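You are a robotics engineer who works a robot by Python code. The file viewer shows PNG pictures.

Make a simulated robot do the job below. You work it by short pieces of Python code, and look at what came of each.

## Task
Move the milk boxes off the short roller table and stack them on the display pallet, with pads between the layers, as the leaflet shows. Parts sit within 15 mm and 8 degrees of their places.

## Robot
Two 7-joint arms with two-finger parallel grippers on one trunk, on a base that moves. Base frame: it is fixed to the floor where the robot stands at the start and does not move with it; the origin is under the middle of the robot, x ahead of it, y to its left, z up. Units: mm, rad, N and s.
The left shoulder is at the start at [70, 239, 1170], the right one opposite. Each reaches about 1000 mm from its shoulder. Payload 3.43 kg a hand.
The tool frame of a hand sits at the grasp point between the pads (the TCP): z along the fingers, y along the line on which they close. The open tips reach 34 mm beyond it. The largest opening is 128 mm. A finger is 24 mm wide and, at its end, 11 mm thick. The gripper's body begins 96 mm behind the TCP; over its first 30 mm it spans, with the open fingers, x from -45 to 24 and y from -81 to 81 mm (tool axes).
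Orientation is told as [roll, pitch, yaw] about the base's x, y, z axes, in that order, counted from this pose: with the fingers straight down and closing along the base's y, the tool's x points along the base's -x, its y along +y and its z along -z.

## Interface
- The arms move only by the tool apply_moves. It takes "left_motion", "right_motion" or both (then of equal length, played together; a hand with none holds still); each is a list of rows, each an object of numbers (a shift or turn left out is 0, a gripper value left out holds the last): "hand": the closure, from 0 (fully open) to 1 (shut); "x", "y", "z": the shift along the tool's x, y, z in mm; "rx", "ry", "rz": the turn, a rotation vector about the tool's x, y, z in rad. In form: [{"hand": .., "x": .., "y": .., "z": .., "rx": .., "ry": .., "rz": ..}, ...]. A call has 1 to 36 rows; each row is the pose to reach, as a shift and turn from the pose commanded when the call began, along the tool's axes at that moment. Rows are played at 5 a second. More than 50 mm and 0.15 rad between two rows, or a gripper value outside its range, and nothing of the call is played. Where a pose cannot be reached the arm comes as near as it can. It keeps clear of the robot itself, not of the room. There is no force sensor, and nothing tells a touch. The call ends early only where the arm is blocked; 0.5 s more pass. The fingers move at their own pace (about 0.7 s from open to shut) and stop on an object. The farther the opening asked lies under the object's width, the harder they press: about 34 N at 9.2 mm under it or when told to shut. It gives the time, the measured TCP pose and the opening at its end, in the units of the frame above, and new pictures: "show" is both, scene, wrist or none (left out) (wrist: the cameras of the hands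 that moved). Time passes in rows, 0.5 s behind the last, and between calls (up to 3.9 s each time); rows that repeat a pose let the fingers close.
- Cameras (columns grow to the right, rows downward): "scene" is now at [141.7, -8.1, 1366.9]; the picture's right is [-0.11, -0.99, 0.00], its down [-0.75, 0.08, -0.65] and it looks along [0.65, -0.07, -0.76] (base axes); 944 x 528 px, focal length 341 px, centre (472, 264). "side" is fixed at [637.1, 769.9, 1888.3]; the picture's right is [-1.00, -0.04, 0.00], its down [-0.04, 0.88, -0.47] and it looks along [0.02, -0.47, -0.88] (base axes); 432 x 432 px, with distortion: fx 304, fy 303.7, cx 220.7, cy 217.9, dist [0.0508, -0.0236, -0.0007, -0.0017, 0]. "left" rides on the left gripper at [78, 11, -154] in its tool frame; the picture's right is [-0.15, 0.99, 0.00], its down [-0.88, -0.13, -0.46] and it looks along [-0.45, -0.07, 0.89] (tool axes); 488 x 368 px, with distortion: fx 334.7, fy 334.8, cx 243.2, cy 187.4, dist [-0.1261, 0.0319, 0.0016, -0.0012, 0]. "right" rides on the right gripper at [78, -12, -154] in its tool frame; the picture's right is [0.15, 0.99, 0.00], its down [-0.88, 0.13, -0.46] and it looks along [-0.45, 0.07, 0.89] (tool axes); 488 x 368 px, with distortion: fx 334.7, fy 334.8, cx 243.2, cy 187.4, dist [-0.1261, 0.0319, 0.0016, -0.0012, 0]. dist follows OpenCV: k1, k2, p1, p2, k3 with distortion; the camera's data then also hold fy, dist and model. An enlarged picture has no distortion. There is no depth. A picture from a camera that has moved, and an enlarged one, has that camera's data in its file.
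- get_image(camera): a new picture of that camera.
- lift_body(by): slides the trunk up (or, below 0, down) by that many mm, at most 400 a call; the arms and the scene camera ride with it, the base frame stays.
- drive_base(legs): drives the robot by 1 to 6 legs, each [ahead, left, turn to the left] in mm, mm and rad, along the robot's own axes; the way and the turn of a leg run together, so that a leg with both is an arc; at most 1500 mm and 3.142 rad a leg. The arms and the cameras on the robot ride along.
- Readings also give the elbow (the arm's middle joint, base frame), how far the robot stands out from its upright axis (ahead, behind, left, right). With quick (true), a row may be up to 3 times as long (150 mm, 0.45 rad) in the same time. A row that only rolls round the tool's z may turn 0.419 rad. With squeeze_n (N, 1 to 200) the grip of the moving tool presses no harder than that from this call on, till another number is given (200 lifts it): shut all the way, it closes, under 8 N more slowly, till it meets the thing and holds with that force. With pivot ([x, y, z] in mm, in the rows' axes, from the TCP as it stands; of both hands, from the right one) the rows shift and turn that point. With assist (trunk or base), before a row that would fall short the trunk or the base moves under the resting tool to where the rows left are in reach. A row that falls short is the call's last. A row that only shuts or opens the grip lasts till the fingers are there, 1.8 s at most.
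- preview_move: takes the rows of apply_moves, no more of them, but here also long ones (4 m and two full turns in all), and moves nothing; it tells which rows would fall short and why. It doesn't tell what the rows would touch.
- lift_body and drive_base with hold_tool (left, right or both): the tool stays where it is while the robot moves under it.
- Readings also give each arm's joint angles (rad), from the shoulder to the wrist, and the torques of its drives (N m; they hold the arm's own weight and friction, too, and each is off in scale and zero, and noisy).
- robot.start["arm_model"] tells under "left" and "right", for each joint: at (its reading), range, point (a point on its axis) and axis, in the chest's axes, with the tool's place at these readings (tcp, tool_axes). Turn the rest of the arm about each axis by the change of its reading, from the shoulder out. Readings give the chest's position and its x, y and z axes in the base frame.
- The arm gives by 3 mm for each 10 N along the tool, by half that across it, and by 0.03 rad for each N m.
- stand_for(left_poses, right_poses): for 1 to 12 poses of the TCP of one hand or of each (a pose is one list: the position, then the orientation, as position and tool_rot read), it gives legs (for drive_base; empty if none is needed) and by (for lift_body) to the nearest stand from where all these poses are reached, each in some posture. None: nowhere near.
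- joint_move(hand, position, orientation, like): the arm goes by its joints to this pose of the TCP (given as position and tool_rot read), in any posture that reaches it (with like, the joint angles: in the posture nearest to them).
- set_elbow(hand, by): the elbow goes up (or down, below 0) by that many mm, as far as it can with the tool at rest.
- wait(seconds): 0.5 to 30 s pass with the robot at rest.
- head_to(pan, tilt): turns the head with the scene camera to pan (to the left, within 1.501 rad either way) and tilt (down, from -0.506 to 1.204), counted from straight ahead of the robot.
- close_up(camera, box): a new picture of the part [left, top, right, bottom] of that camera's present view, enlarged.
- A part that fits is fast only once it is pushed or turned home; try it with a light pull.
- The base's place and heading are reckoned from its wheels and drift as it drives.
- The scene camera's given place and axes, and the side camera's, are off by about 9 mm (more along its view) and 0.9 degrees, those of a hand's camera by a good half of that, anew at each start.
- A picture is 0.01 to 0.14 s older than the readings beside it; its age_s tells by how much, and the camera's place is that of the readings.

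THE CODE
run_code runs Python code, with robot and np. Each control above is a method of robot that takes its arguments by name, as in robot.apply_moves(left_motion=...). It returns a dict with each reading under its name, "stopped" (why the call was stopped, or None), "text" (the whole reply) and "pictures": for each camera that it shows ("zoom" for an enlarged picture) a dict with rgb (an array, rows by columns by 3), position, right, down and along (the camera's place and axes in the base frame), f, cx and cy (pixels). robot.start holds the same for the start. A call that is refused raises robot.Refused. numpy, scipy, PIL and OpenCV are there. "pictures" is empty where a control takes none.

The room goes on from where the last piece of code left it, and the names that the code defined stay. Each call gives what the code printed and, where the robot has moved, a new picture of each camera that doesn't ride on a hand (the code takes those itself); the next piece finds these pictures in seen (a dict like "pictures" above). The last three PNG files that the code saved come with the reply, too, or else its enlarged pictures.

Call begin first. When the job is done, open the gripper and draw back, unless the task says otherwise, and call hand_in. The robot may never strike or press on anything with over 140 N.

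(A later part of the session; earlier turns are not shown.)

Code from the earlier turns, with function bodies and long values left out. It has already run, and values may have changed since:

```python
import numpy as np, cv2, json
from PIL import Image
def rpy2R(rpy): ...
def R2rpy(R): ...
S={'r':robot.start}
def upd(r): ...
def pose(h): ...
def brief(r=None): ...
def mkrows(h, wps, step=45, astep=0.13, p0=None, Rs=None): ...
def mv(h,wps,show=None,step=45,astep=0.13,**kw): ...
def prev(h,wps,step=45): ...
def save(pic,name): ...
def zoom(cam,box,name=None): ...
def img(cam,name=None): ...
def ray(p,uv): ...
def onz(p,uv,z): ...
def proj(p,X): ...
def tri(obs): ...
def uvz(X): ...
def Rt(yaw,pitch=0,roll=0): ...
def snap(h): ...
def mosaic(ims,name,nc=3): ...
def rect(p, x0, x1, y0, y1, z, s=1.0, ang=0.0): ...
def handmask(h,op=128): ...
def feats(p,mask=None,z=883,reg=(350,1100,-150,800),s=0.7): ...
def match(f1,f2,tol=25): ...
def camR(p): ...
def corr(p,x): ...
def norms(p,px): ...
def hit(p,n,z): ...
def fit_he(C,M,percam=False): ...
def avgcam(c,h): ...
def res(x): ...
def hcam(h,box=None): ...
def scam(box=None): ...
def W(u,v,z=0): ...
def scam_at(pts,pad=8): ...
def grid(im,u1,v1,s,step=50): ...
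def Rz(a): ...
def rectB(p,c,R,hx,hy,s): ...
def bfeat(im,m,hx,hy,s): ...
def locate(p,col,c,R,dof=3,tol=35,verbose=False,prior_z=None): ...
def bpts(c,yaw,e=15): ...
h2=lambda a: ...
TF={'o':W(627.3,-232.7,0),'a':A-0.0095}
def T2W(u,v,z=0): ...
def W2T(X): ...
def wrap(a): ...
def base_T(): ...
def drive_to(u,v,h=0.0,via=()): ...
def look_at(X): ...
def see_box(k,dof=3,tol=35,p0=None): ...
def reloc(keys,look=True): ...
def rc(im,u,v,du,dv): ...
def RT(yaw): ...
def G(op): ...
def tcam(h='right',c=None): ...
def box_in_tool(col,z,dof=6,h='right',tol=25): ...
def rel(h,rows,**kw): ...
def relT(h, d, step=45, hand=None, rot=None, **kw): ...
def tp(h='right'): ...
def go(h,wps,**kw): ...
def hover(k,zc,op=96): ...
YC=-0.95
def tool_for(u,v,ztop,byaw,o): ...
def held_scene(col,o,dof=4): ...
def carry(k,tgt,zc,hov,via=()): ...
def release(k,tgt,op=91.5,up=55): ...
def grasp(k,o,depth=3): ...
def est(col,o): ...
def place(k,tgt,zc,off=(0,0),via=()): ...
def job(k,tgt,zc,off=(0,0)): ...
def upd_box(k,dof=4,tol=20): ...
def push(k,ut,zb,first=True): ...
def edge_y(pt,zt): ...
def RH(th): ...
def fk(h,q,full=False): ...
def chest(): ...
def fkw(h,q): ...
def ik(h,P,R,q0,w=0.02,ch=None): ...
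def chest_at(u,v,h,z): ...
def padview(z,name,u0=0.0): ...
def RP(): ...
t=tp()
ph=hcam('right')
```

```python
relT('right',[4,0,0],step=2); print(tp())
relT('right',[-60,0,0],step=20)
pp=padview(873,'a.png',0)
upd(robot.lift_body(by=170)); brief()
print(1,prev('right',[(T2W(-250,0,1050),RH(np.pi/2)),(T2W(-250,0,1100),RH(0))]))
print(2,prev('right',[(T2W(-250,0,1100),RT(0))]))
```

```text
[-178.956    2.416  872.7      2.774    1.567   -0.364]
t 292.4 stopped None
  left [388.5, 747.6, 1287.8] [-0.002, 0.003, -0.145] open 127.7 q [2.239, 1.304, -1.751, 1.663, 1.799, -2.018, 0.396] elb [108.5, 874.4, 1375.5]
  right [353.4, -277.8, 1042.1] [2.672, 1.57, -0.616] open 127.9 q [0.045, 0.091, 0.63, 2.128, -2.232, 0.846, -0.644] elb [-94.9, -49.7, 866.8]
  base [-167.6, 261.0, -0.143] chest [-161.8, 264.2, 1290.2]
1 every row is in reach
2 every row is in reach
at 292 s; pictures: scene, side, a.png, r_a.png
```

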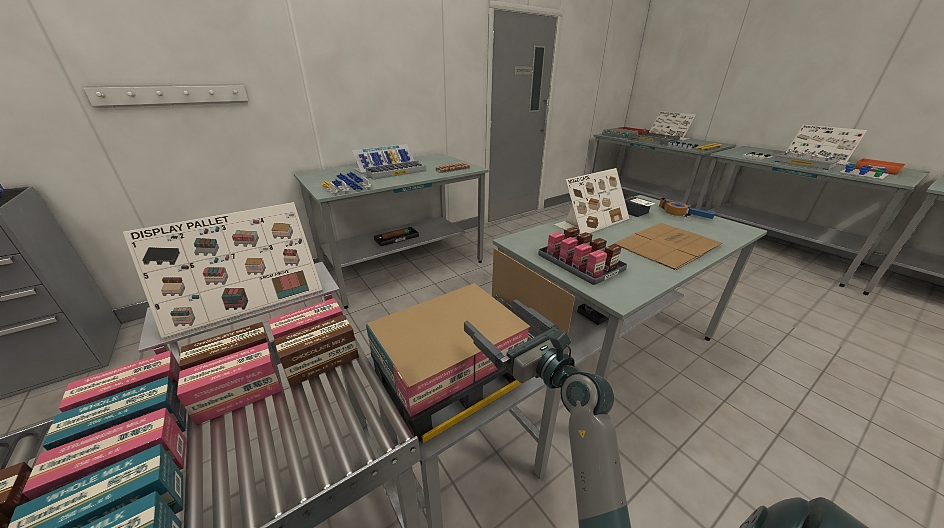

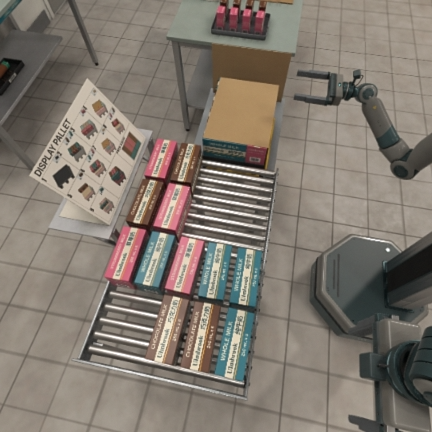

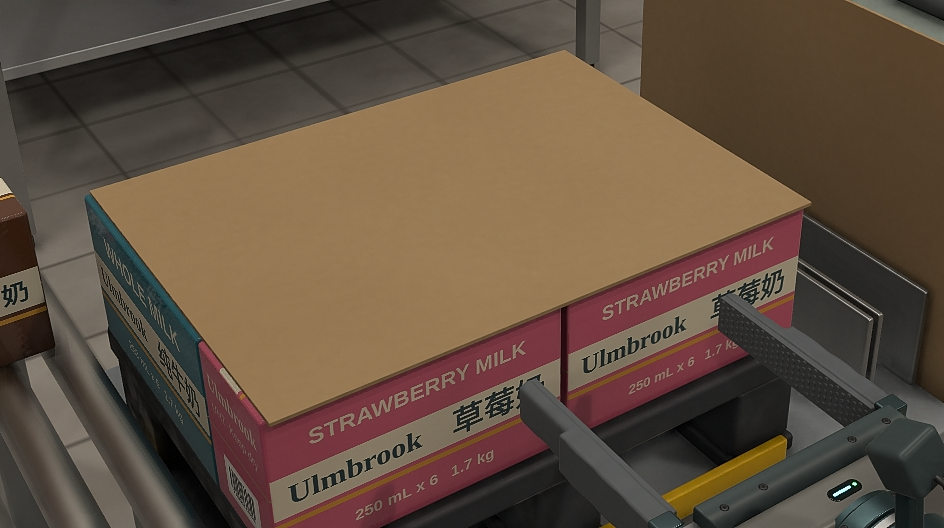

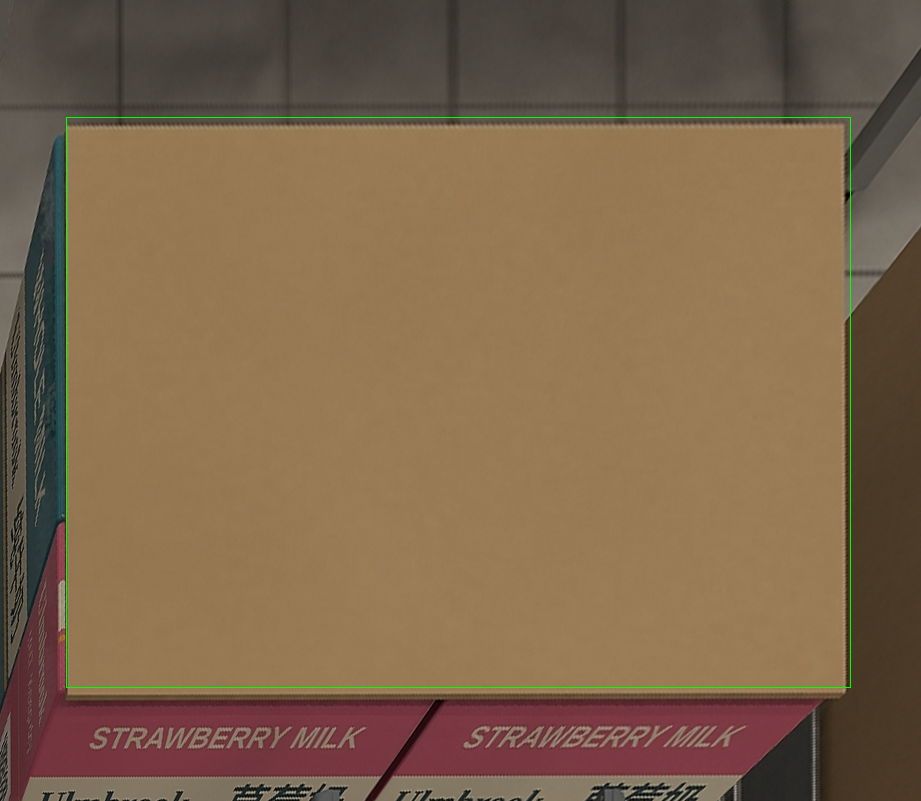

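```python
go('right',[(T2W(-250,0,1050),RH(np.pi/2)),(T2W(-250,0,1100),RH(0))]); go('right',[(T2W(-280,200,1130),None,G(96))]); brief()
pz=zoom('side',[290,210,432,360],'a.png')
upd(robot.head_to(pan=0.3,tilt=1.0)); p=scam(); save(p,'b.png')
```

```text
t 299.8 stopped None
  left [389.6, 746.0, 1287.7] [-0.002, 0.003, -0.145] open 127.7 q [2.239, 1.307, -1.749, 1.669, 1.799, -2.016, 0.398] elb [108.5, 873.9, 1378.1]
  right [341.6, -77.8, 1131.5] [0.001, 0.001, -1.719] open 96.0 q [1.522, 0.855, -1.285, 1.969, -1.506, 1.808, -0.45] elb [125.6, -329.6, 1286.5]
  base [-167.6, 261.0, -0.143] chest [-161.9, 264.3, 1291.1]
at 301 s; pictures: scene, side, a.png, b.png
```

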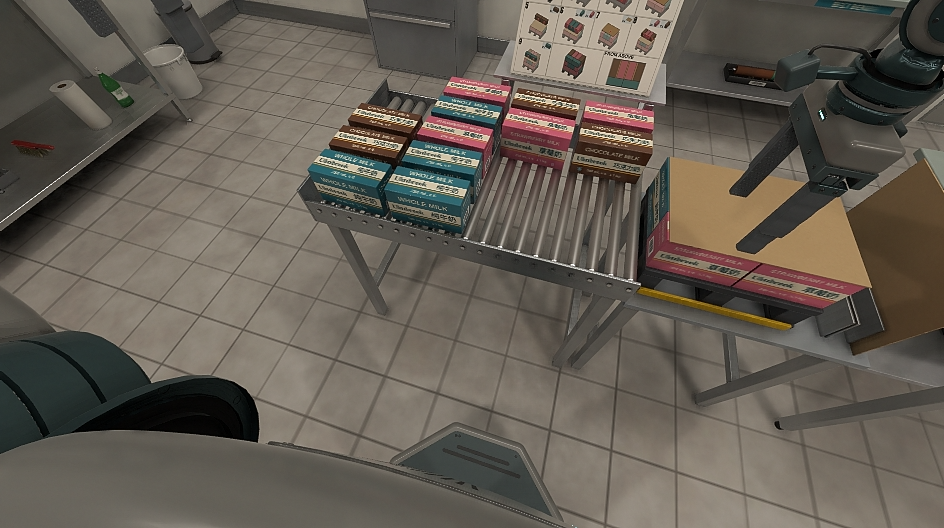

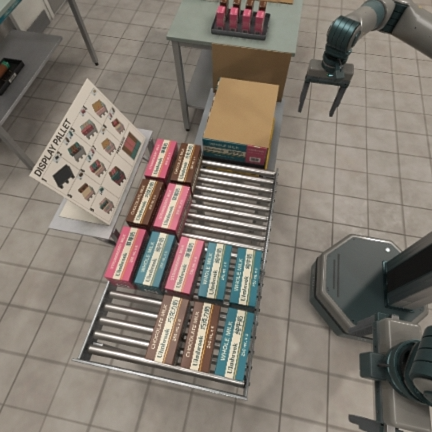

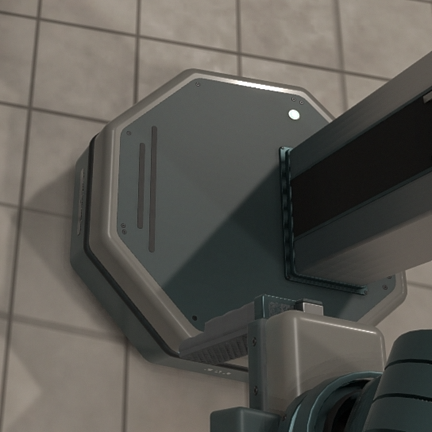

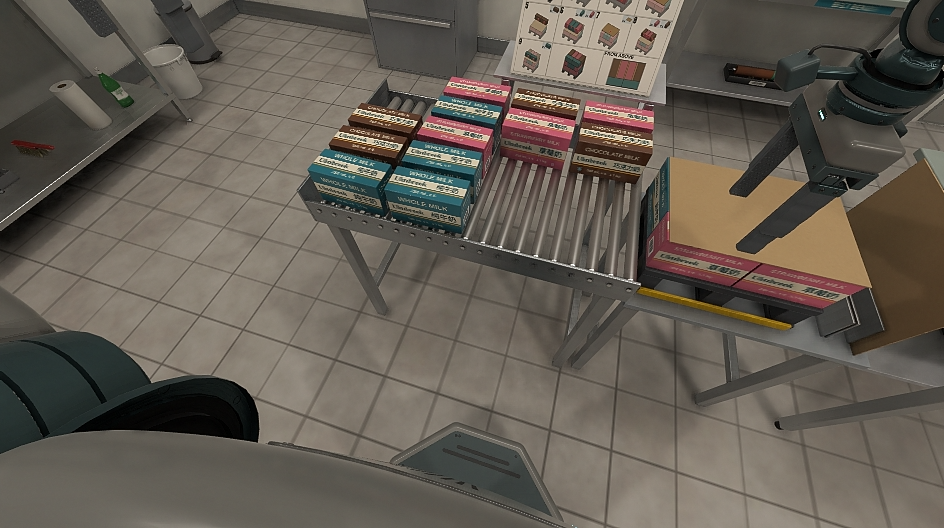

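```python
bt=base_T()
for z in (150,250): print(z,[ (W2T(onz(pz,a,z))[:2]-bt[:2]).round() for a in [(103,124),(190,68),(305,89),(99,222),(181,342),(407,297)]])
for a in [(380,315),(388,313),(553,365),(562,368)]: print(W2T(onz(p,a,0)))
drive_to(-430,640,0.0,via=[(-800,640,0.0)])
reloc([(3,0),(4,0),(3,1),(2,2),(3,2),(1,2),(2,3)]); print(base_T()); brief()
```

```text
150 [array([ 255., -166.]), array([  76., -333.]), array([-166., -330.]), array([255.,  46.]), array([ 94., 246.]), array([-330.,   79.])]
250 [array([ 282., -120.]), array([ 113., -278.]), array([-115., -276.]), array([281.,  80.]), array([130., 268.]), array([-270.,  111.])]
[-205.796 1076.917    0.   ]
[-185.456 1045.557    0.   ]
[-196.29   264.929    0.   ]
[-197.525  225.768    0.   ]
base now [-426.343  636.838   -0.004]
  reloc shift [-1.2   1.37] turn -0.0006 res 1.49 7
[-425.341  635.403   -0.004]
t 307.2 stopped None
  left [822.2, 858.6, 1287.2] [-0.002, 0.0, -0.156] open 127.7 q [2.234, 1.311, -1.752, 1.674, 1.798, -2.009, 0.398] elb [542.4, 991.7, 1375.1]
  right [766.5, 38.0, 1131.2] [0.002, 0.005, -1.731] open 96.0 q [1.525, 0.859, -1.299, 1.97, -1.506, 1.794, -0.45] elb [546.9, -211.2, 1291.8]
  base [260.7, 375.7, -0.154] chest [266.5, 381.3, 1293.3]
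at 307 s; pictures: scene, side, 586_zoom.png, 587_zoom.png, 588_zoom.png
```

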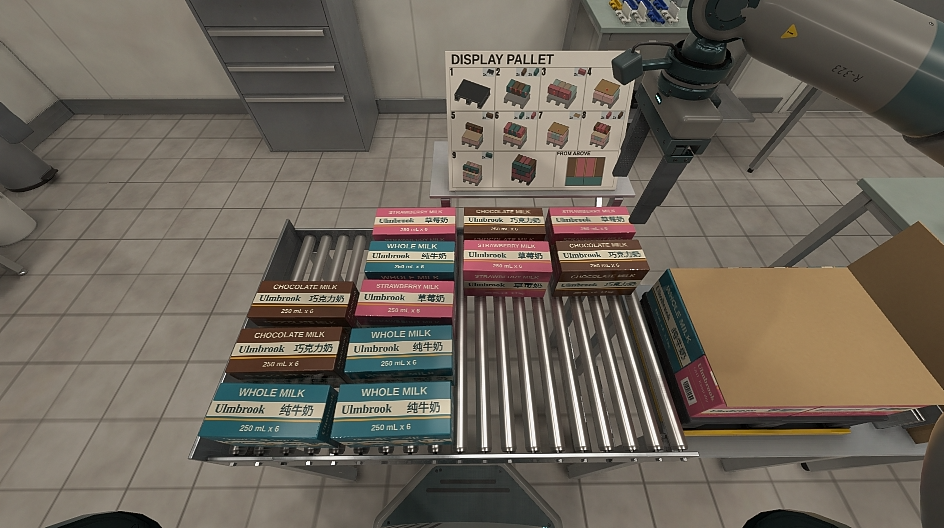

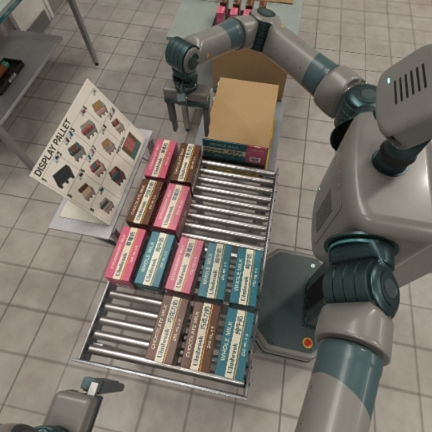

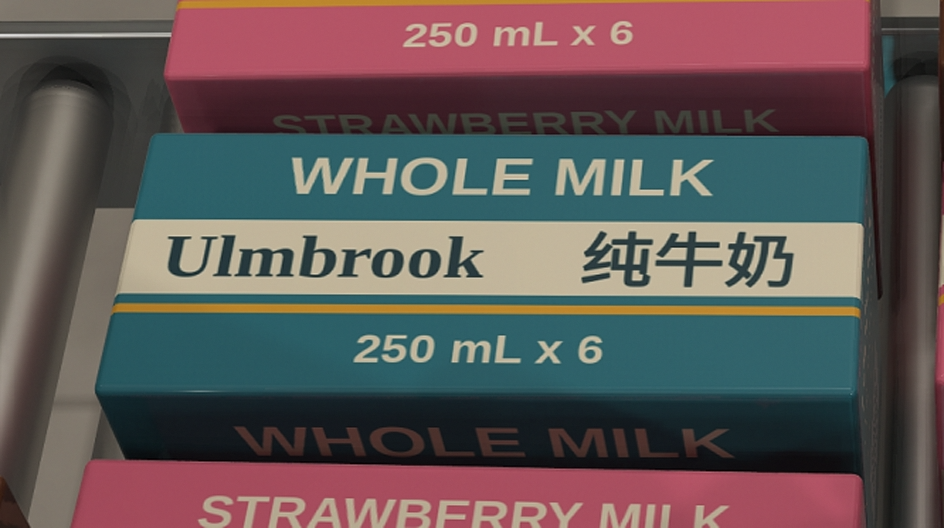

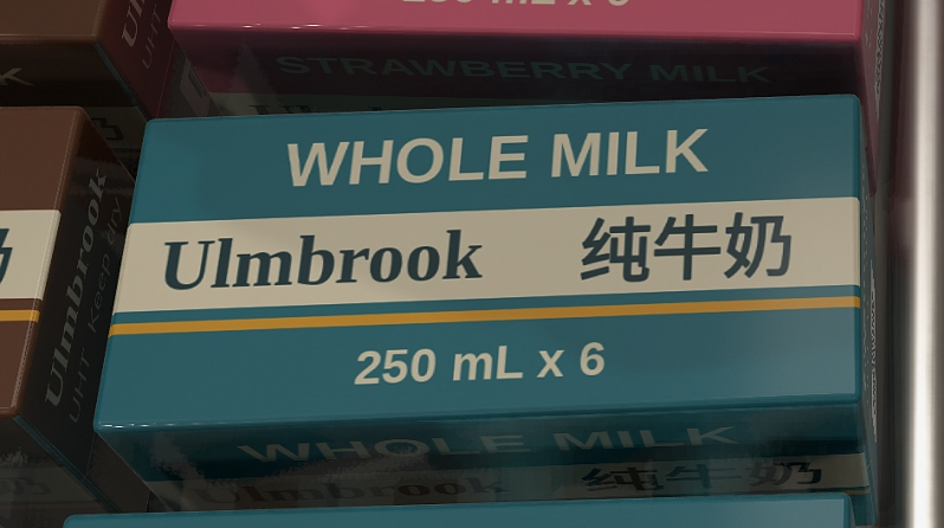

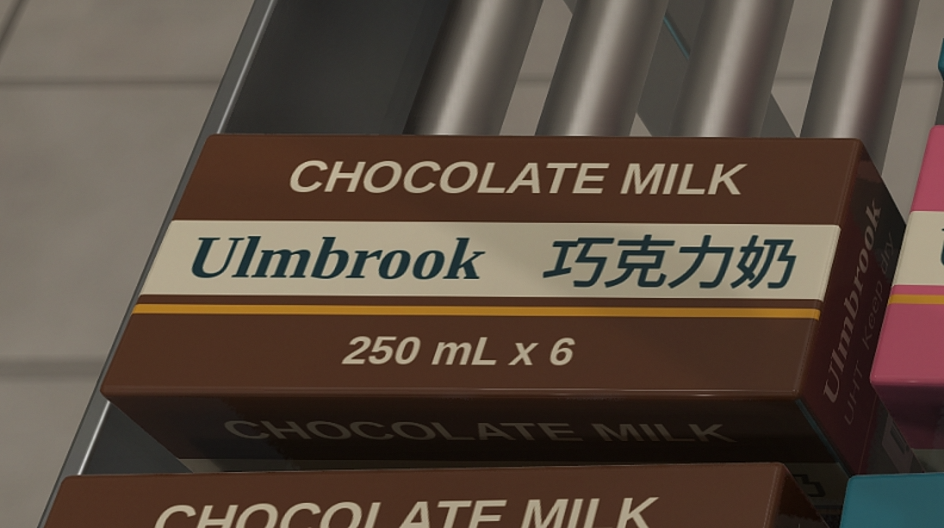

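```python
L2=870+3+111.0
look_at(T2W(0,0,950))
p=job((3,0),(97.5,-98.5,L2,0.0),1125); save(p,'a.png'); brief()
```

```text
BOX (3, 0) B -> (97.5, -98.5, 984.0, 0.0)
hover [175.817 337.988 922.1    -0.     -0.004  -1.559] open 96.0 box in tool [-1.061  0.73  49.89 ] [ 0.004  0.003 -0.004] 315 0.16
  down [ 0.361  0.25  -1.6  ] [0.001 0.004 0.005]
  lifted [ 0.229 -0.67  -1.555] [0.003 0.005 0.006] open 85.7
  in hand [ 0.231 -0.676 -1.528] [0.001 0.005 0.005] 85.7
  held: by arm [  97.777  -97.659 1030.428   -0.005] scene [  94.741  -96.268 1030.666   -0.004] 266 0.14
  held: by arm [ 97.217 -99.969 989.228  -0.005] scene [ 95.578 -98.674 991.445  -0.004] 270 0.12
  held: by arm [101.627 -99.704 984.927  -0.005] scene [ 97.879 -97.818 986.382  -0.003] 280 0.15
  released [ 102.695 -101.193  979.7     -0.002   -0.006   -1.564] 91.7
  placed: hand [  99.944 -100.856  985.538] -0.007 tilt [0.004 0.005]
  placed: scene [ 99.254 -99.623 984.735] -0.005 288
  error [ 1.754 -1.123  0.735] -0.005
t 330.7 stopped None
  left [821.4, 857.8, 1290.3] [0.0, 0.002, -0.157] open 127.7 q [2.231, 1.312, -1.754, 1.676, 1.796, -2.004, 0.398] elb [543.8, 989.5, 1376.6]
  right [670.0, -431.4, 1035.1] [0.0, -0.006, -1.714] open 91.7 q [1.325, 1.328, -1.3, 1.164, -1.641, 1.573, -1.758] elb [362.8, -289.2, 1273.6]
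  base [260.7, 375.7, -0.154] chest [264.4, 380.7, 1297.4]
at 331 s; pictures: scene, side, a.png
```

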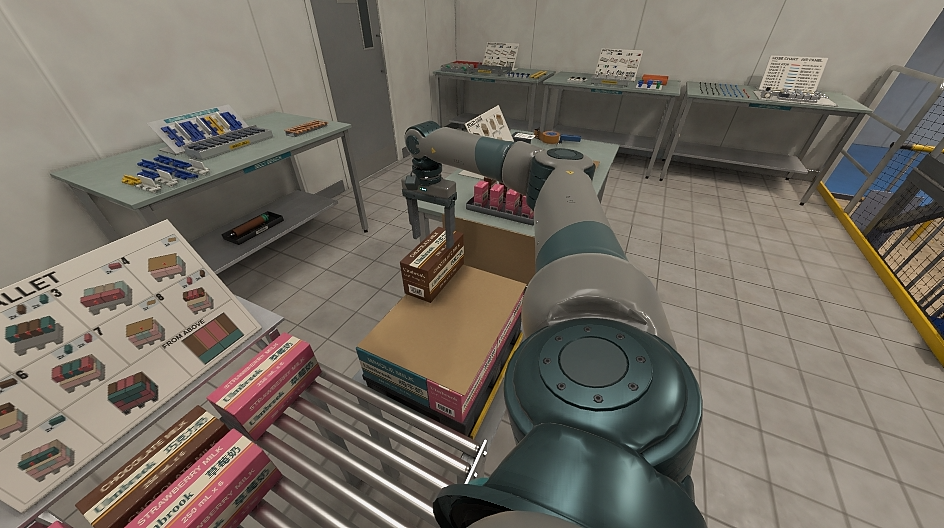

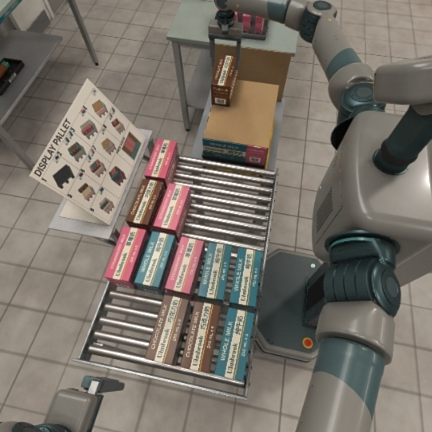

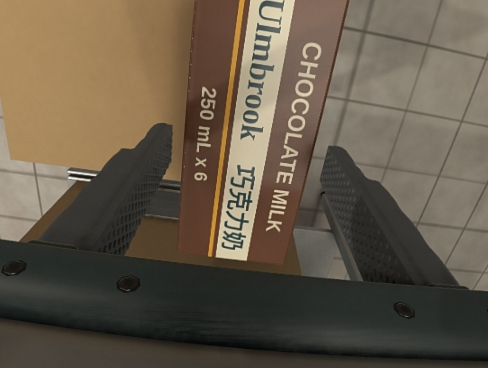

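```python
L2=985.0
p=job((4,1),(98,99.5,L2,0.0),1125,off=(0,10)); save(p,'a.png'); brief()
```

```text
BOX (4, 1) B -> (98, 99.5, 985.0, 0.0)
hover [286.049 551.279 923.7     0.      0.     -1.597] open 95.8 box in tool [-1.948 -2.582 50.777] [ 0.003  0.    -0.003] 339 0.17
  down [ 0.331 -0.595 -1.414] [ 0.003 -0.    -0.002]
  lifted [ 0.278 -0.676 -1.521] [0.002 0.001 0.003] open 85.8
  in hand [ 0.28  -0.692 -1.528] [0.001 0.002 0.003] 85.8
  held: by arm [  99.209  108.735 1029.826   -0.001] scene [  97.193  109.765 1030.175    0.002] 214 0.14
  held: by arm [ 99.513  97.35  990.525   0.002] scene [ 98.196  97.745 991.618   0.001] 221 0.12
  held: by arm [ 99.257  97.713 985.127   0.002] scene [ 97.774  98.651 984.799   0.002] 217 0.17
  released [100.493  98.525 982.1     0.005  -0.005  -1.565] 91.8
  placed: hand [ 98.645  98.248 984.726] 0.002 tilt [0.006 0.007]
  placed: scene [ 97.169  99.203 985.306] 0.002 250
  error [-0.831 -0.297  0.306] 0.002
t 356.7 stopped None
  left [821.5, 857.9, 1289.1] [-0.001, 0.001, -0.154] open 127.7 q [2.217, 1.314, -1.74, 1.679, 1.792, -2.004, 0.4] elb [546.4, 990.5, 1378.1]
  right [698.6, -233.8, 1035.7] [0.004, -0.007, -1.716] open 91.8 q [1.323, 1.323, -1.335, 1.754, -1.639, 1.574, -1.157] elb [362.1, -291.5, 1274.3]
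  base [260.7, 375.7, -0.154] chest [264.7, 380.4, 1299.4]
at 357 s; pictures: scene, side, a.png
```

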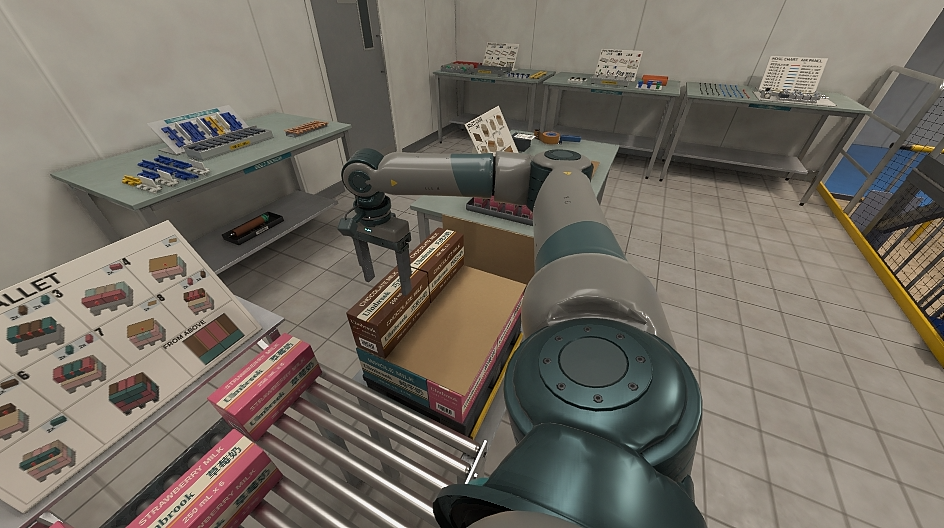

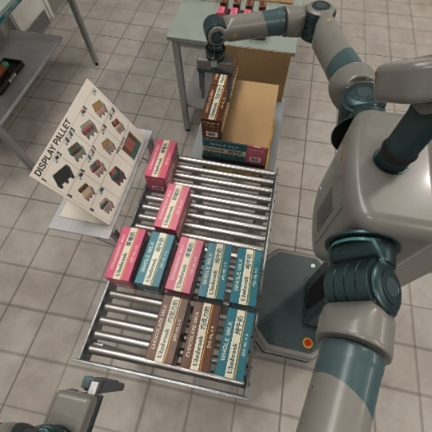

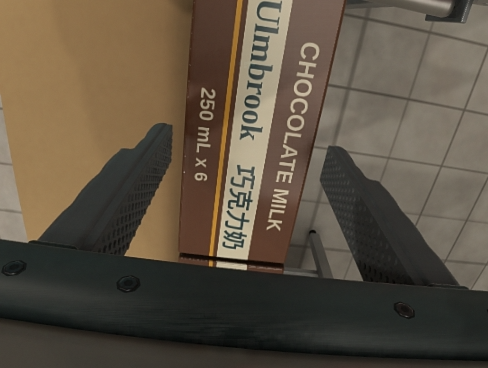

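```python
p=job((4,0),(-46.5,-154.5,L2,-np.pi/2),1125,off=(-10,0)); save(p,'a.png'); brief()
```

```text
BOX (4, 0) P -> (-46.5, -154.5, 985.0, -1.5707963267948966)
hover [284.848 337.291 925.5     0.003   0.     -1.559] open 96.0 box in tool [-1.569 -1.558 53.202] [0.007 0.002 0.   ] 350 0.17
  down [ 0.87  -0.927 -3.522] [0.004 0.001 0.001]
  lifted [ 1.292 -1.179 -3.676] [0.003 0.003 0.001] open 85.9
  in hand [ 1.312 -1.187 -3.647] [0.003 0.003 0.001] 85.9
  held: by arm [ -53.636 -157.006 1026.739   -1.569] scene [ -56.353 -154.574 1027.585   -1.569] 266 0.11
  held: by arm [ -45.8   -155.314  989.639   -1.569] scene [ -48.162 -153.481  990.151   -1.569] 278 0.1
  held: by arm [ -44.068 -156.693  984.642   -1.571] scene [ -47.305 -153.631  985.105   -1.569] 272 0.12
  released [ -45.186 -155.224  980.2      0.009    0.      -3.14 ] 91.9
  placed: hand [ -45.339 -155.265  984.748] -1.57 tilt [ 0.013 -0.   ]
  placed: scene [ -46.971 -154.532  984.498] -1.568 272
  error [-0.471 -0.032 -0.502] 0.002
t 381.4 stopped None
  left [820.6, 858.1, 1289.0] [0.001, 0.003, -0.154] open 127.7 q [2.231, 1.311, -1.756, 1.674, 1.796, -2.002, 0.398] elb [541.8, 990.0, 1377.8]
  right [515.6, -463.3, 1035.8] [0.011, 0.0, 2.993] open 91.9 q [1.225, 1.66, -1.335, 1.382, -1.529, 1.464, -0.283] elb [225.0, -289.8, 1306.8]
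  base [260.7, 375.7, -0.154] chest [262.9, 379.7, 1296.0]
at 381 s; pictures: scene, side, a.png
```

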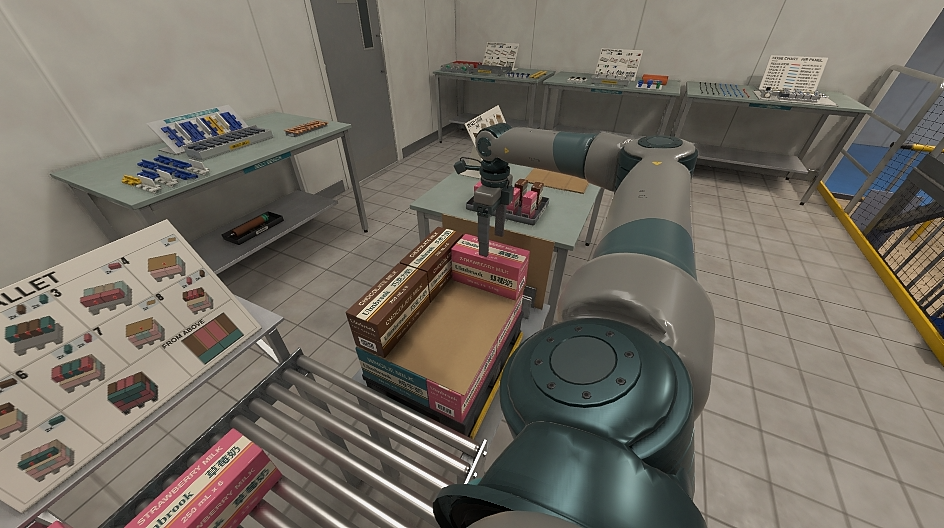

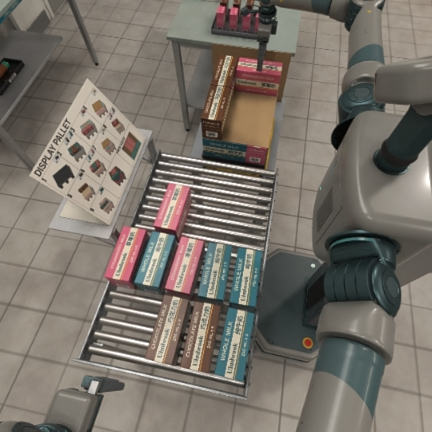

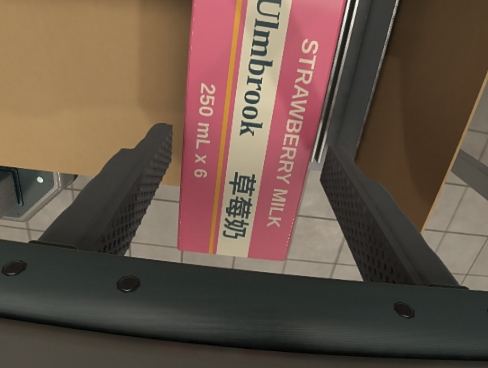

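```python
p=job((3,2),(-46.5,-51.3,L2,-np.pi/2),1125,off=(-10,0)); save(p,'a.png'); brief()
```

```text
BOX (3, 2) T -> (-46.5, -51.3, 985.0, -1.5707963267948966)
hover [180.253 761.215 924.4     0.002  -0.001  -1.582] open 95.8 box in tool [ 2.165 -3.394 52.448] [-0.     0.    -0.001] 272 0.21
  down [-0.637  0.045 -2.898] [ 0.001 -0.001 -0.001]
  lifted [-0.498 -0.933 -2.939] [ 0.001  0.002 -0.001] open 85.9
  in hand [-0.474 -0.935 -2.926] [-0.001  0.001 -0.001] 85.9
  held: by arm [ -57.808  -53.064 1031.128   -1.58 ] scene [ -58.805  -52.463 1031.042   -1.582] 199 0.14
  held: by arm [-43.728 -50.727 990.124  -1.562] scene [-45.903 -49.978 989.932  -1.564] 210 0.14
  held: by arm [-47.222 -52.371 983.825  -1.562] scene [-49.287 -50.734 984.989  -1.564] 207 0.12
  released [-45.737 -52.652 981.7     0.     -0.003   3.14 ] 91.7
  placed: hand [-47.48  -51.039 984.694] -1.563 tilt [0.    0.001]
  placed: scene [-49.143 -51.027 984.804] -1.563 214
  error [-2.643  0.273 -0.196] 0.008
t 409.9 stopped None
  left [821.0, 857.1, 1289.4] [-0.002, 0.002, -0.156] open 127.7 q [2.257, 1.297, -1.765, 1.656, 1.805, -2.018, 0.394] elb [545.6, 985.9, 1373.6]
  right [531.7, -360.6, 1036.5] [0.001, -0.003, 2.99] open 91.7 q [1.211, 1.714, -1.302, 1.738, -1.538, 1.477, 0.024] elb [198.7, -283.0, 1304.7]
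  base [260.7, 375.7, -0.154] chest [263.8, 380.0, 1284.9]
at 410 s; pictures: scene, side, a.png
```

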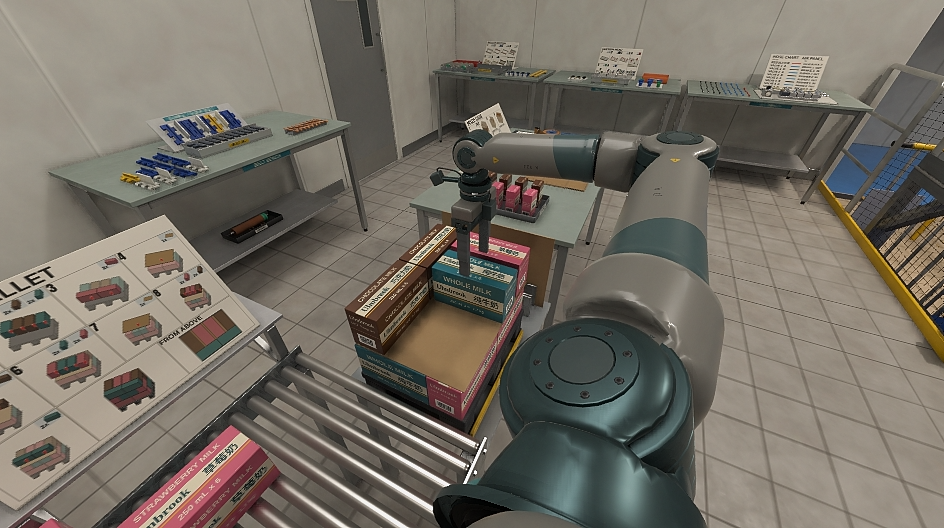

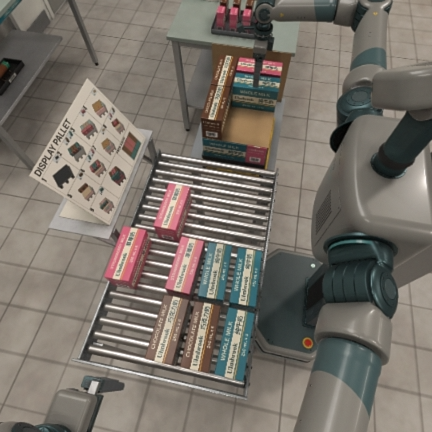

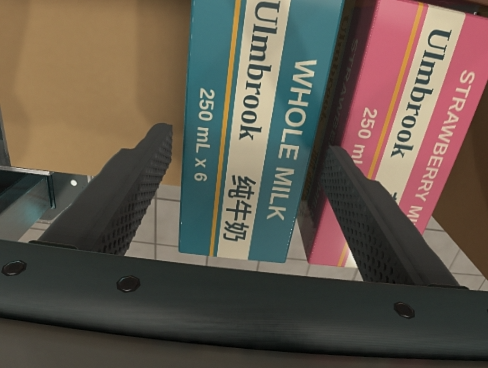

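```python
p=job((1,2),(-46.5,52.2,L2,-np.pi/2),1125,off=(-10,0)); brief()
p=job((3,1),(-46.5,155.3,L2,-np.pi/2),1125,off=(-10,0)); save(p,'a.png'); brief()
```

```text
BOX (1, 2) T -> (-46.5, 52.2, 985.0, -1.5707963267948966)
hover [-39.173 761.593 921.9     0.001   0.001  -1.536] open 95.8 box in tool [ 0.096  1.    50.454] [-0.    -0.002  0.004] 249 0.19
  down [ 0.913  0.17  -3.173] [-0.004 -0.002  0.003]
  lifted [ 0.943 -0.971 -3.415] [-0.003 -0.001  0.002] open 85.7
  in hand [ 0.979 -0.949 -3.395] [-0.001 -0.002  0.003] 85.7
  held: by arm [ -57.428   49.436 1030.295   -1.577] scene [ -59.552   51.094 1030.902   -1.577] 202 0.11
  held: by arm [-45.388  50.66  992.597  -1.566] scene [-46.996  51.509 991.874  -1.566] 207 0.13
  held: by arm [-45.958  52.494 985.094  -1.57 ] scene [-48.137  53.262 985.272  -1.57 ] 200 0.13
  released [-47.042  52.233 979.3     0.     -0.001  -3.138] 91.9
  placed: hand [-45.942  52.368 984.132] -1.57 tilt [ 0.001 -0.001]
  placed: scene [-48.034  52.82  984.687] -1.568 208
  error [-1.534  0.62  -0.313] 0.003
t 436.5 stopped None
  left [822.1, 857.6, 1289.0] [-0.001, 0.002, -0.156] open 127.7 q [2.285, 1.29, -1.789, 1.646, 1.813, -2.021, 0.391] elb [548.2, 987.3, 1373.2]
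  right [548.3, -257.3, 1034.1] [0.0, -0.001, 2.995] open 91.9 q [1.269, 1.691, -1.326, 2.032, -1.564, 1.504, 0.332] elb [209.8, -289.3, 1297.1]
  base [260.7, 375.7, -0.154] chest [263.2, 380.8, 1280.7]
BOX (3, 1) P -> (-46.5, 155.3, 985.0, -1.5707963267948966)
hover [173.236 547.561 924.2     0.006  -0.001  -1.603] open 95.7 box in tool [ 0.179  2.797 52.6  ] [ 0.006  0.001 -0.002] 349 0.18
  down [-0.111 -1.919 -2.84 ] [0.006 0.004 0.006]
  lifted [-0.147 -1.178 -3.041] [0.004 0.004 0.005] open 85.8
  in hand [-0.153 -1.186 -2.968] [0.003 0.004 0.005] 85.8
  held: by arm [ -56.284  157.047 1031.459   -1.572] scene [ -59.02   157.905 1032.239   -1.572] 262 0.08
  held: by arm [-45.861 153.668 991.659  -1.572] scene [-47.889 154.974 991.206  -1.572] 251 0.1
  held: by arm [-47.026 153.992 984.461  -1.572] scene [-47.612 154.898 985.461  -1.572] 242 0.09
  released [-43.483 153.708 980.7     0.005  -0.008  -3.139] 91.9
  placed: hand [-44.082 152.429 984.87 ] -1.572 tilt [0.007 0.005]
  placed: scene [-47.361 154.296 984.878] -1.572 299
  error [-0.861 -1.004 -0.122] -0.001
t 460.0 stopped None
  left [820.8, 857.1, 1288.5] [-0.002, 0.002, -0.156] open 127.7 q [2.307, 1.293, -1.826, 1.653, 1.817, -2.004, 0.389] elb [541.9, 987.8, 1378.1]
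  right [564.9, -159.3, 1034.1] [0.006, -0.005, 2.996] open 91.9 q [1.319, 1.583, -1.363, 2.253, -1.599, 1.541, 0.661] elb [251.0, -293.4, 1284.2]
  base [260.7, 375.7, -0.154] chest [264.3, 380.7, 1284.3]
at 460 s; pictures: scene, side, a.png
```

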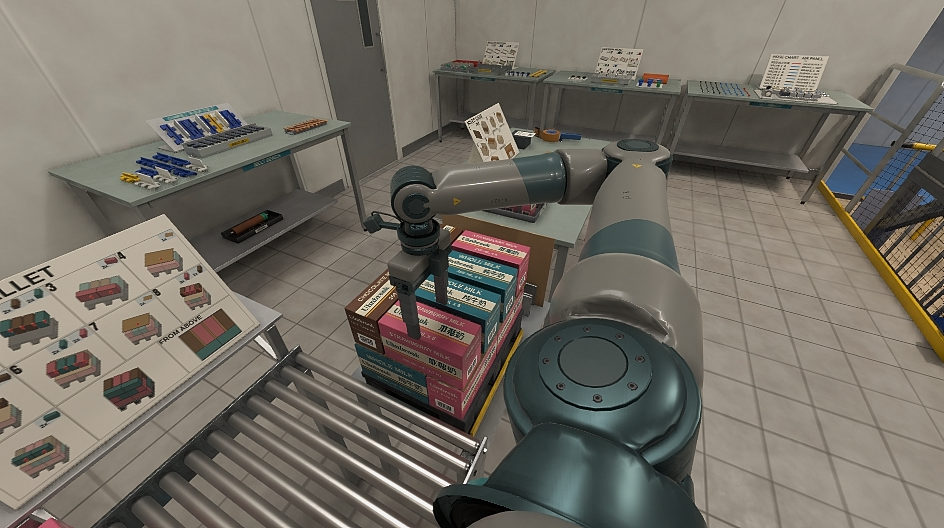

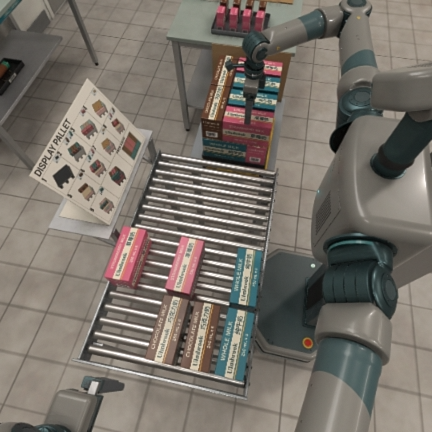

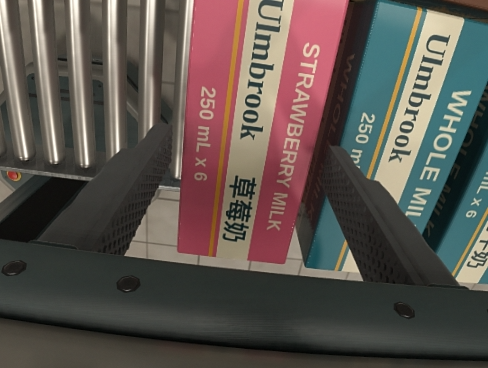

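```python
cur=tp(); go('right',[(T2W(cur[0],cur[1],1200),None),(T2W(50,200,1220),RT(-np.pi/2),G(128))])
drive_to(-570,270,0.0,via=[(-600,640,0.0),(-600,270,0.0)])
reloc([(4,2),(2,2),(0,2),(2,3),(1,3),(0,3)]); print(base_T(),tp())
go('right',[(T2W(0,-250,1180),RT(-np.pi/2))]); upd(robot.wait(seconds=0.5)); brief()
look_at(T2W(0,-130,950))
for k in [(3,0),(4,1),(4,0),(3,2),(1,2),(3,1)]: upd_box(k)
pp=scam_at([T2W(a,b,z) for a in(-210,220) for b in(-300,-360) for z in (750,960)]); save(pp,'a.png')
ph=hcam('right'); Image.fromarray(cv2.resize(ph['rgb'],None,fx=2,fy=2,interpolation=cv2.INTER_CUBIC)).save('b.png')
```

```text
base now [-571.515  277.305   -0.009]
  reloc shift [5.718 3.065] turn 0.0024 res 0.34 6
[-576.151  274.79    -0.011] [-105.12  -167.382 1220.9      0.006    0.      -1.574]
t 472.8 stopped None
  left [622.5, 518.6, 1288.2] [-0.002, 0.002, -0.158] open 127.7 q [2.292, 1.302, -1.817, 1.667, 1.812, -2.0, 0.393] elb [342.1, 650.7, 1378.3]
  right [555.7, -559.3, 1181.0] [0.002, -0.001, -1.719] open 127.7 q [1.642, 1.15, -1.319, 1.557, -1.548, 1.883, -1.166] elb [235.2, -615.1, 1312.2]
  base [62.5, 43.5, -0.159] chest [65.5, 43.3, 1289.1]
  box (3, 0) [  97.493 -100.896  985.117] -0.006 386
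  box (4, 1) [ 96.347  97.402 984.933] 0.001 361
  box (4, 0) [ -48.129 -155.631  984.678] -1.569 461
  box (3, 2) [-50.005 -52.51  984.571] -1.563 346
  box (1, 2) [-48.847  51.288 984.588] -1.569 294
  box (3, 1) [-48.138 152.896 984.89 ] -1.573 332
at 475 s; pictures: scene, side, a.png, b.png
```

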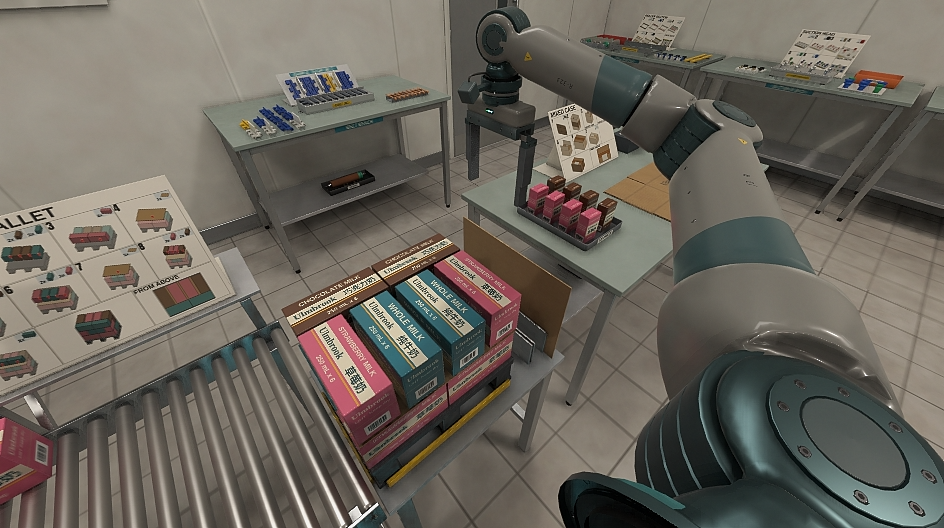

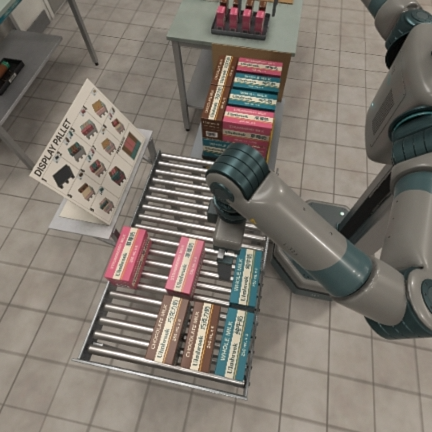

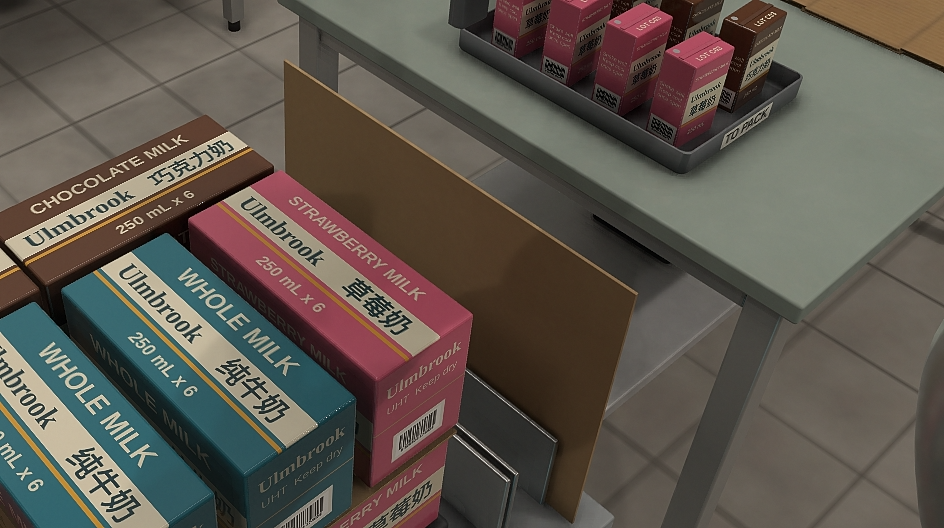

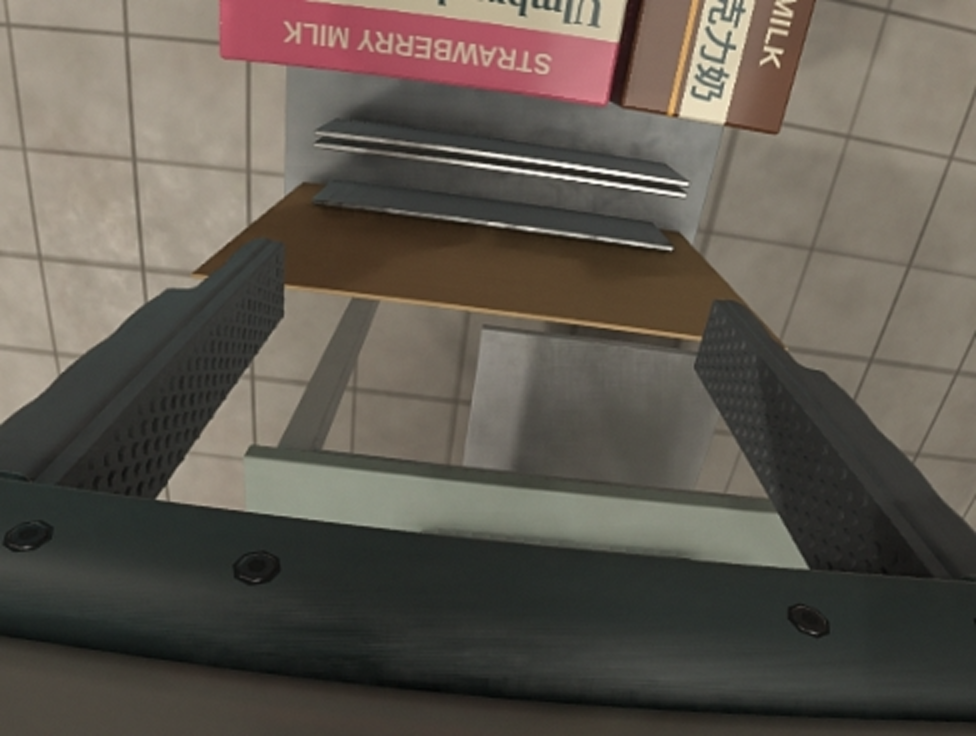

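```python
X,e=tri([(pp,(637,294)),(ph,h2((192,272)))]); Xn=W2T(X); print(Xn,e)
Xf=W2T(onz(pp,(284,60),941.4)); Xn2=W2T(onz(pp,(637,294),941.4)); print(Xf,Xn2)
uc=(Xf[0]+Xn2[0])/2; vc=(Xf[1]+Xn2[1])/2; print(uc,vc)
go('right',[(T2W(uc,vc,1120),RT(-np.pi),G(34)),(T2W(uc,vc,1000),None,G(34),25)]); upd(robot.wait(seconds=0.5)); brief(); print(tp())
pt=tcam('right'); E=edge_y(pt,58); print(E); k_=np.polyfit(E[:,0],E[:,1],1); print(k_)
Image.fromarray(cv2.resize(pt['rgb'],None,fx=2,fy=2,interpolation=cv2.INTER_CUBIC)).save('b.png')
```

```text
[-180.743 -332.196  942.337] [1.1, 1.1]
[ 209.33  -333.014  941.4  ] [-180.546 -334.454  941.4  ]
14.39230666767952 -333.73388072909586
t 479.4 stopped None
  left [621.7, 519.7, 1288.2] [-0.002, 0.002, -0.158] open 127.7 q [2.288, 1.307, -1.819, 1.672, 1.808, -1.993, 0.394] elb [342.9, 652.4, 1380.9]
  right [555.5, -646.7, 999.2] [0.005, -0.001, 2.993] open 34.6 q [1.323, 1.187, -1.36, 1.358, -1.662, 1.532, 0.152] elb [216.3, -610.8, 1252.8]
  base [62.5, 43.5, -0.159] chest [65.9, 44.1, 1293.8]
[  13.091 -335.308  999.2      0.005   -0.001    3.141]
[[ 74.809  -1.886  58.   ]
 [ 51.682  -1.919  58.   ]
 [ 26.794  -1.904  58.   ]
 [ -0.358  -1.811  58.   ]
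 [-30.481  -1.908  58.   ]
 [-64.413  -1.709  58.   ]]
[-0.001 -1.846]
at 479 s; pictures: scene, side, b.png
```

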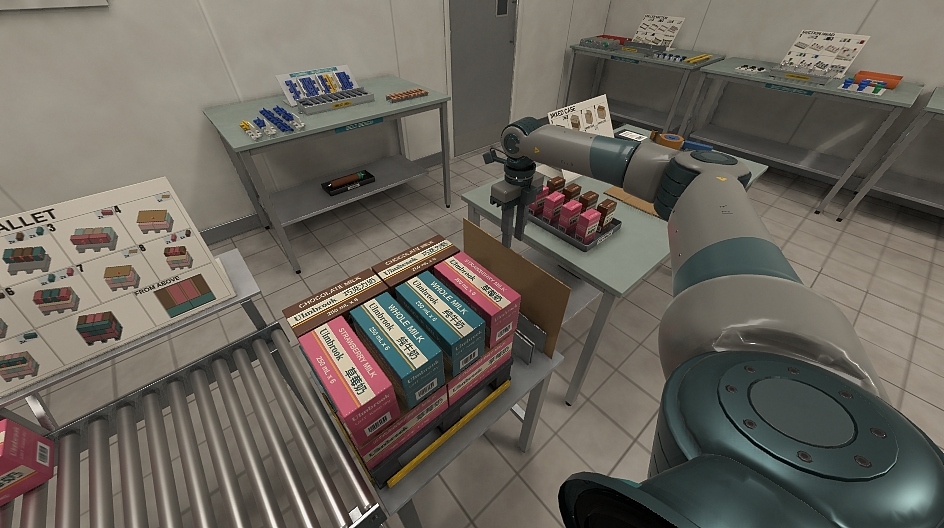

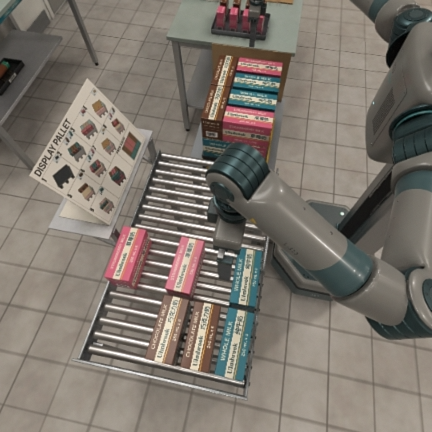

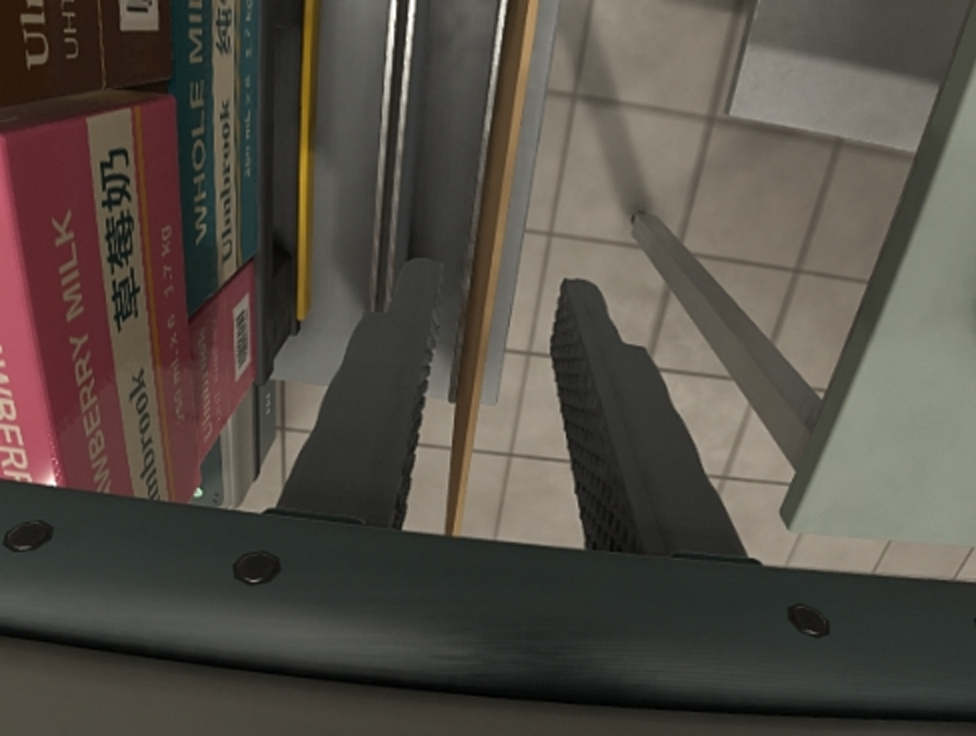

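```python
base=dict(x=1.5,y=float(k_[1]-YC),rz=float(k_[0]))
rel('right',[dict(base,z=float(z)) for z in (0,12,25,38,49.5)]); print(tp())
rel('right',[dict(hand=G(14)),dict(hand=G(14)),dict(hand=1.0),dict(hand=1.0)]); print(S['r']['right_opening'],tp())
assert 0.8<S['r']['right_opening']<5
relT('right',[0,0,110],step=15); relT('right',[0,0,150],step=30)
upd(robot.lift_body(by=115)); print(tp()); brief()
look_at(T2W(0,-330,1150))
P,R=pose('right')
pp=scam_at([P+R@[a,0,z] for a in(-210,210) for z in (-20,310)])
Rp=np.stack([-R[:,2],R[:,0],R[:,1]],1)
im,m=rectB(pp,P+R@[0,YC-1.5,150],Rp,170,220,0.5)
cv2.rectangle(im,(int((220-195.5)*2),int((8+20)*2)),(int((220+195.5)*2),int((8+20+284)*2)),(0,255,0),1)
Image.fromarray(im).save('a.png')
```

```text
[  15.743 -334.105  949.9      0.005   -0.003    3.141]
2.1 [  15.446 -334.149  949.9     -0.003    0.002   -3.14 ]
[  15.738 -333.398 1323.7     -0.001   -0.002   -3.141]
t 488.1 stopped None
  left [622.3, 519.0, 1403.3] [-0.002, 0.004, -0.158] open 127.7 q [2.292, 1.299, -1.808, 1.66, 1.812, -2.007, 0.393] elb [344.1, 649.7, 1491.1]
  right [558.4, -645.2, 1323.7] [-0.001, -0.002, 2.994] open 2.1 q [1.749, 1.129, -1.377, 1.265, -1.604, 1.93, 0.127] elb [237.8, -603.5, 1442.7]
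  base [62.5, 43.5, -0.159] chest [65.6, 42.2, 1401.2]
at 489 s; pictures: scene, side, a.png
```

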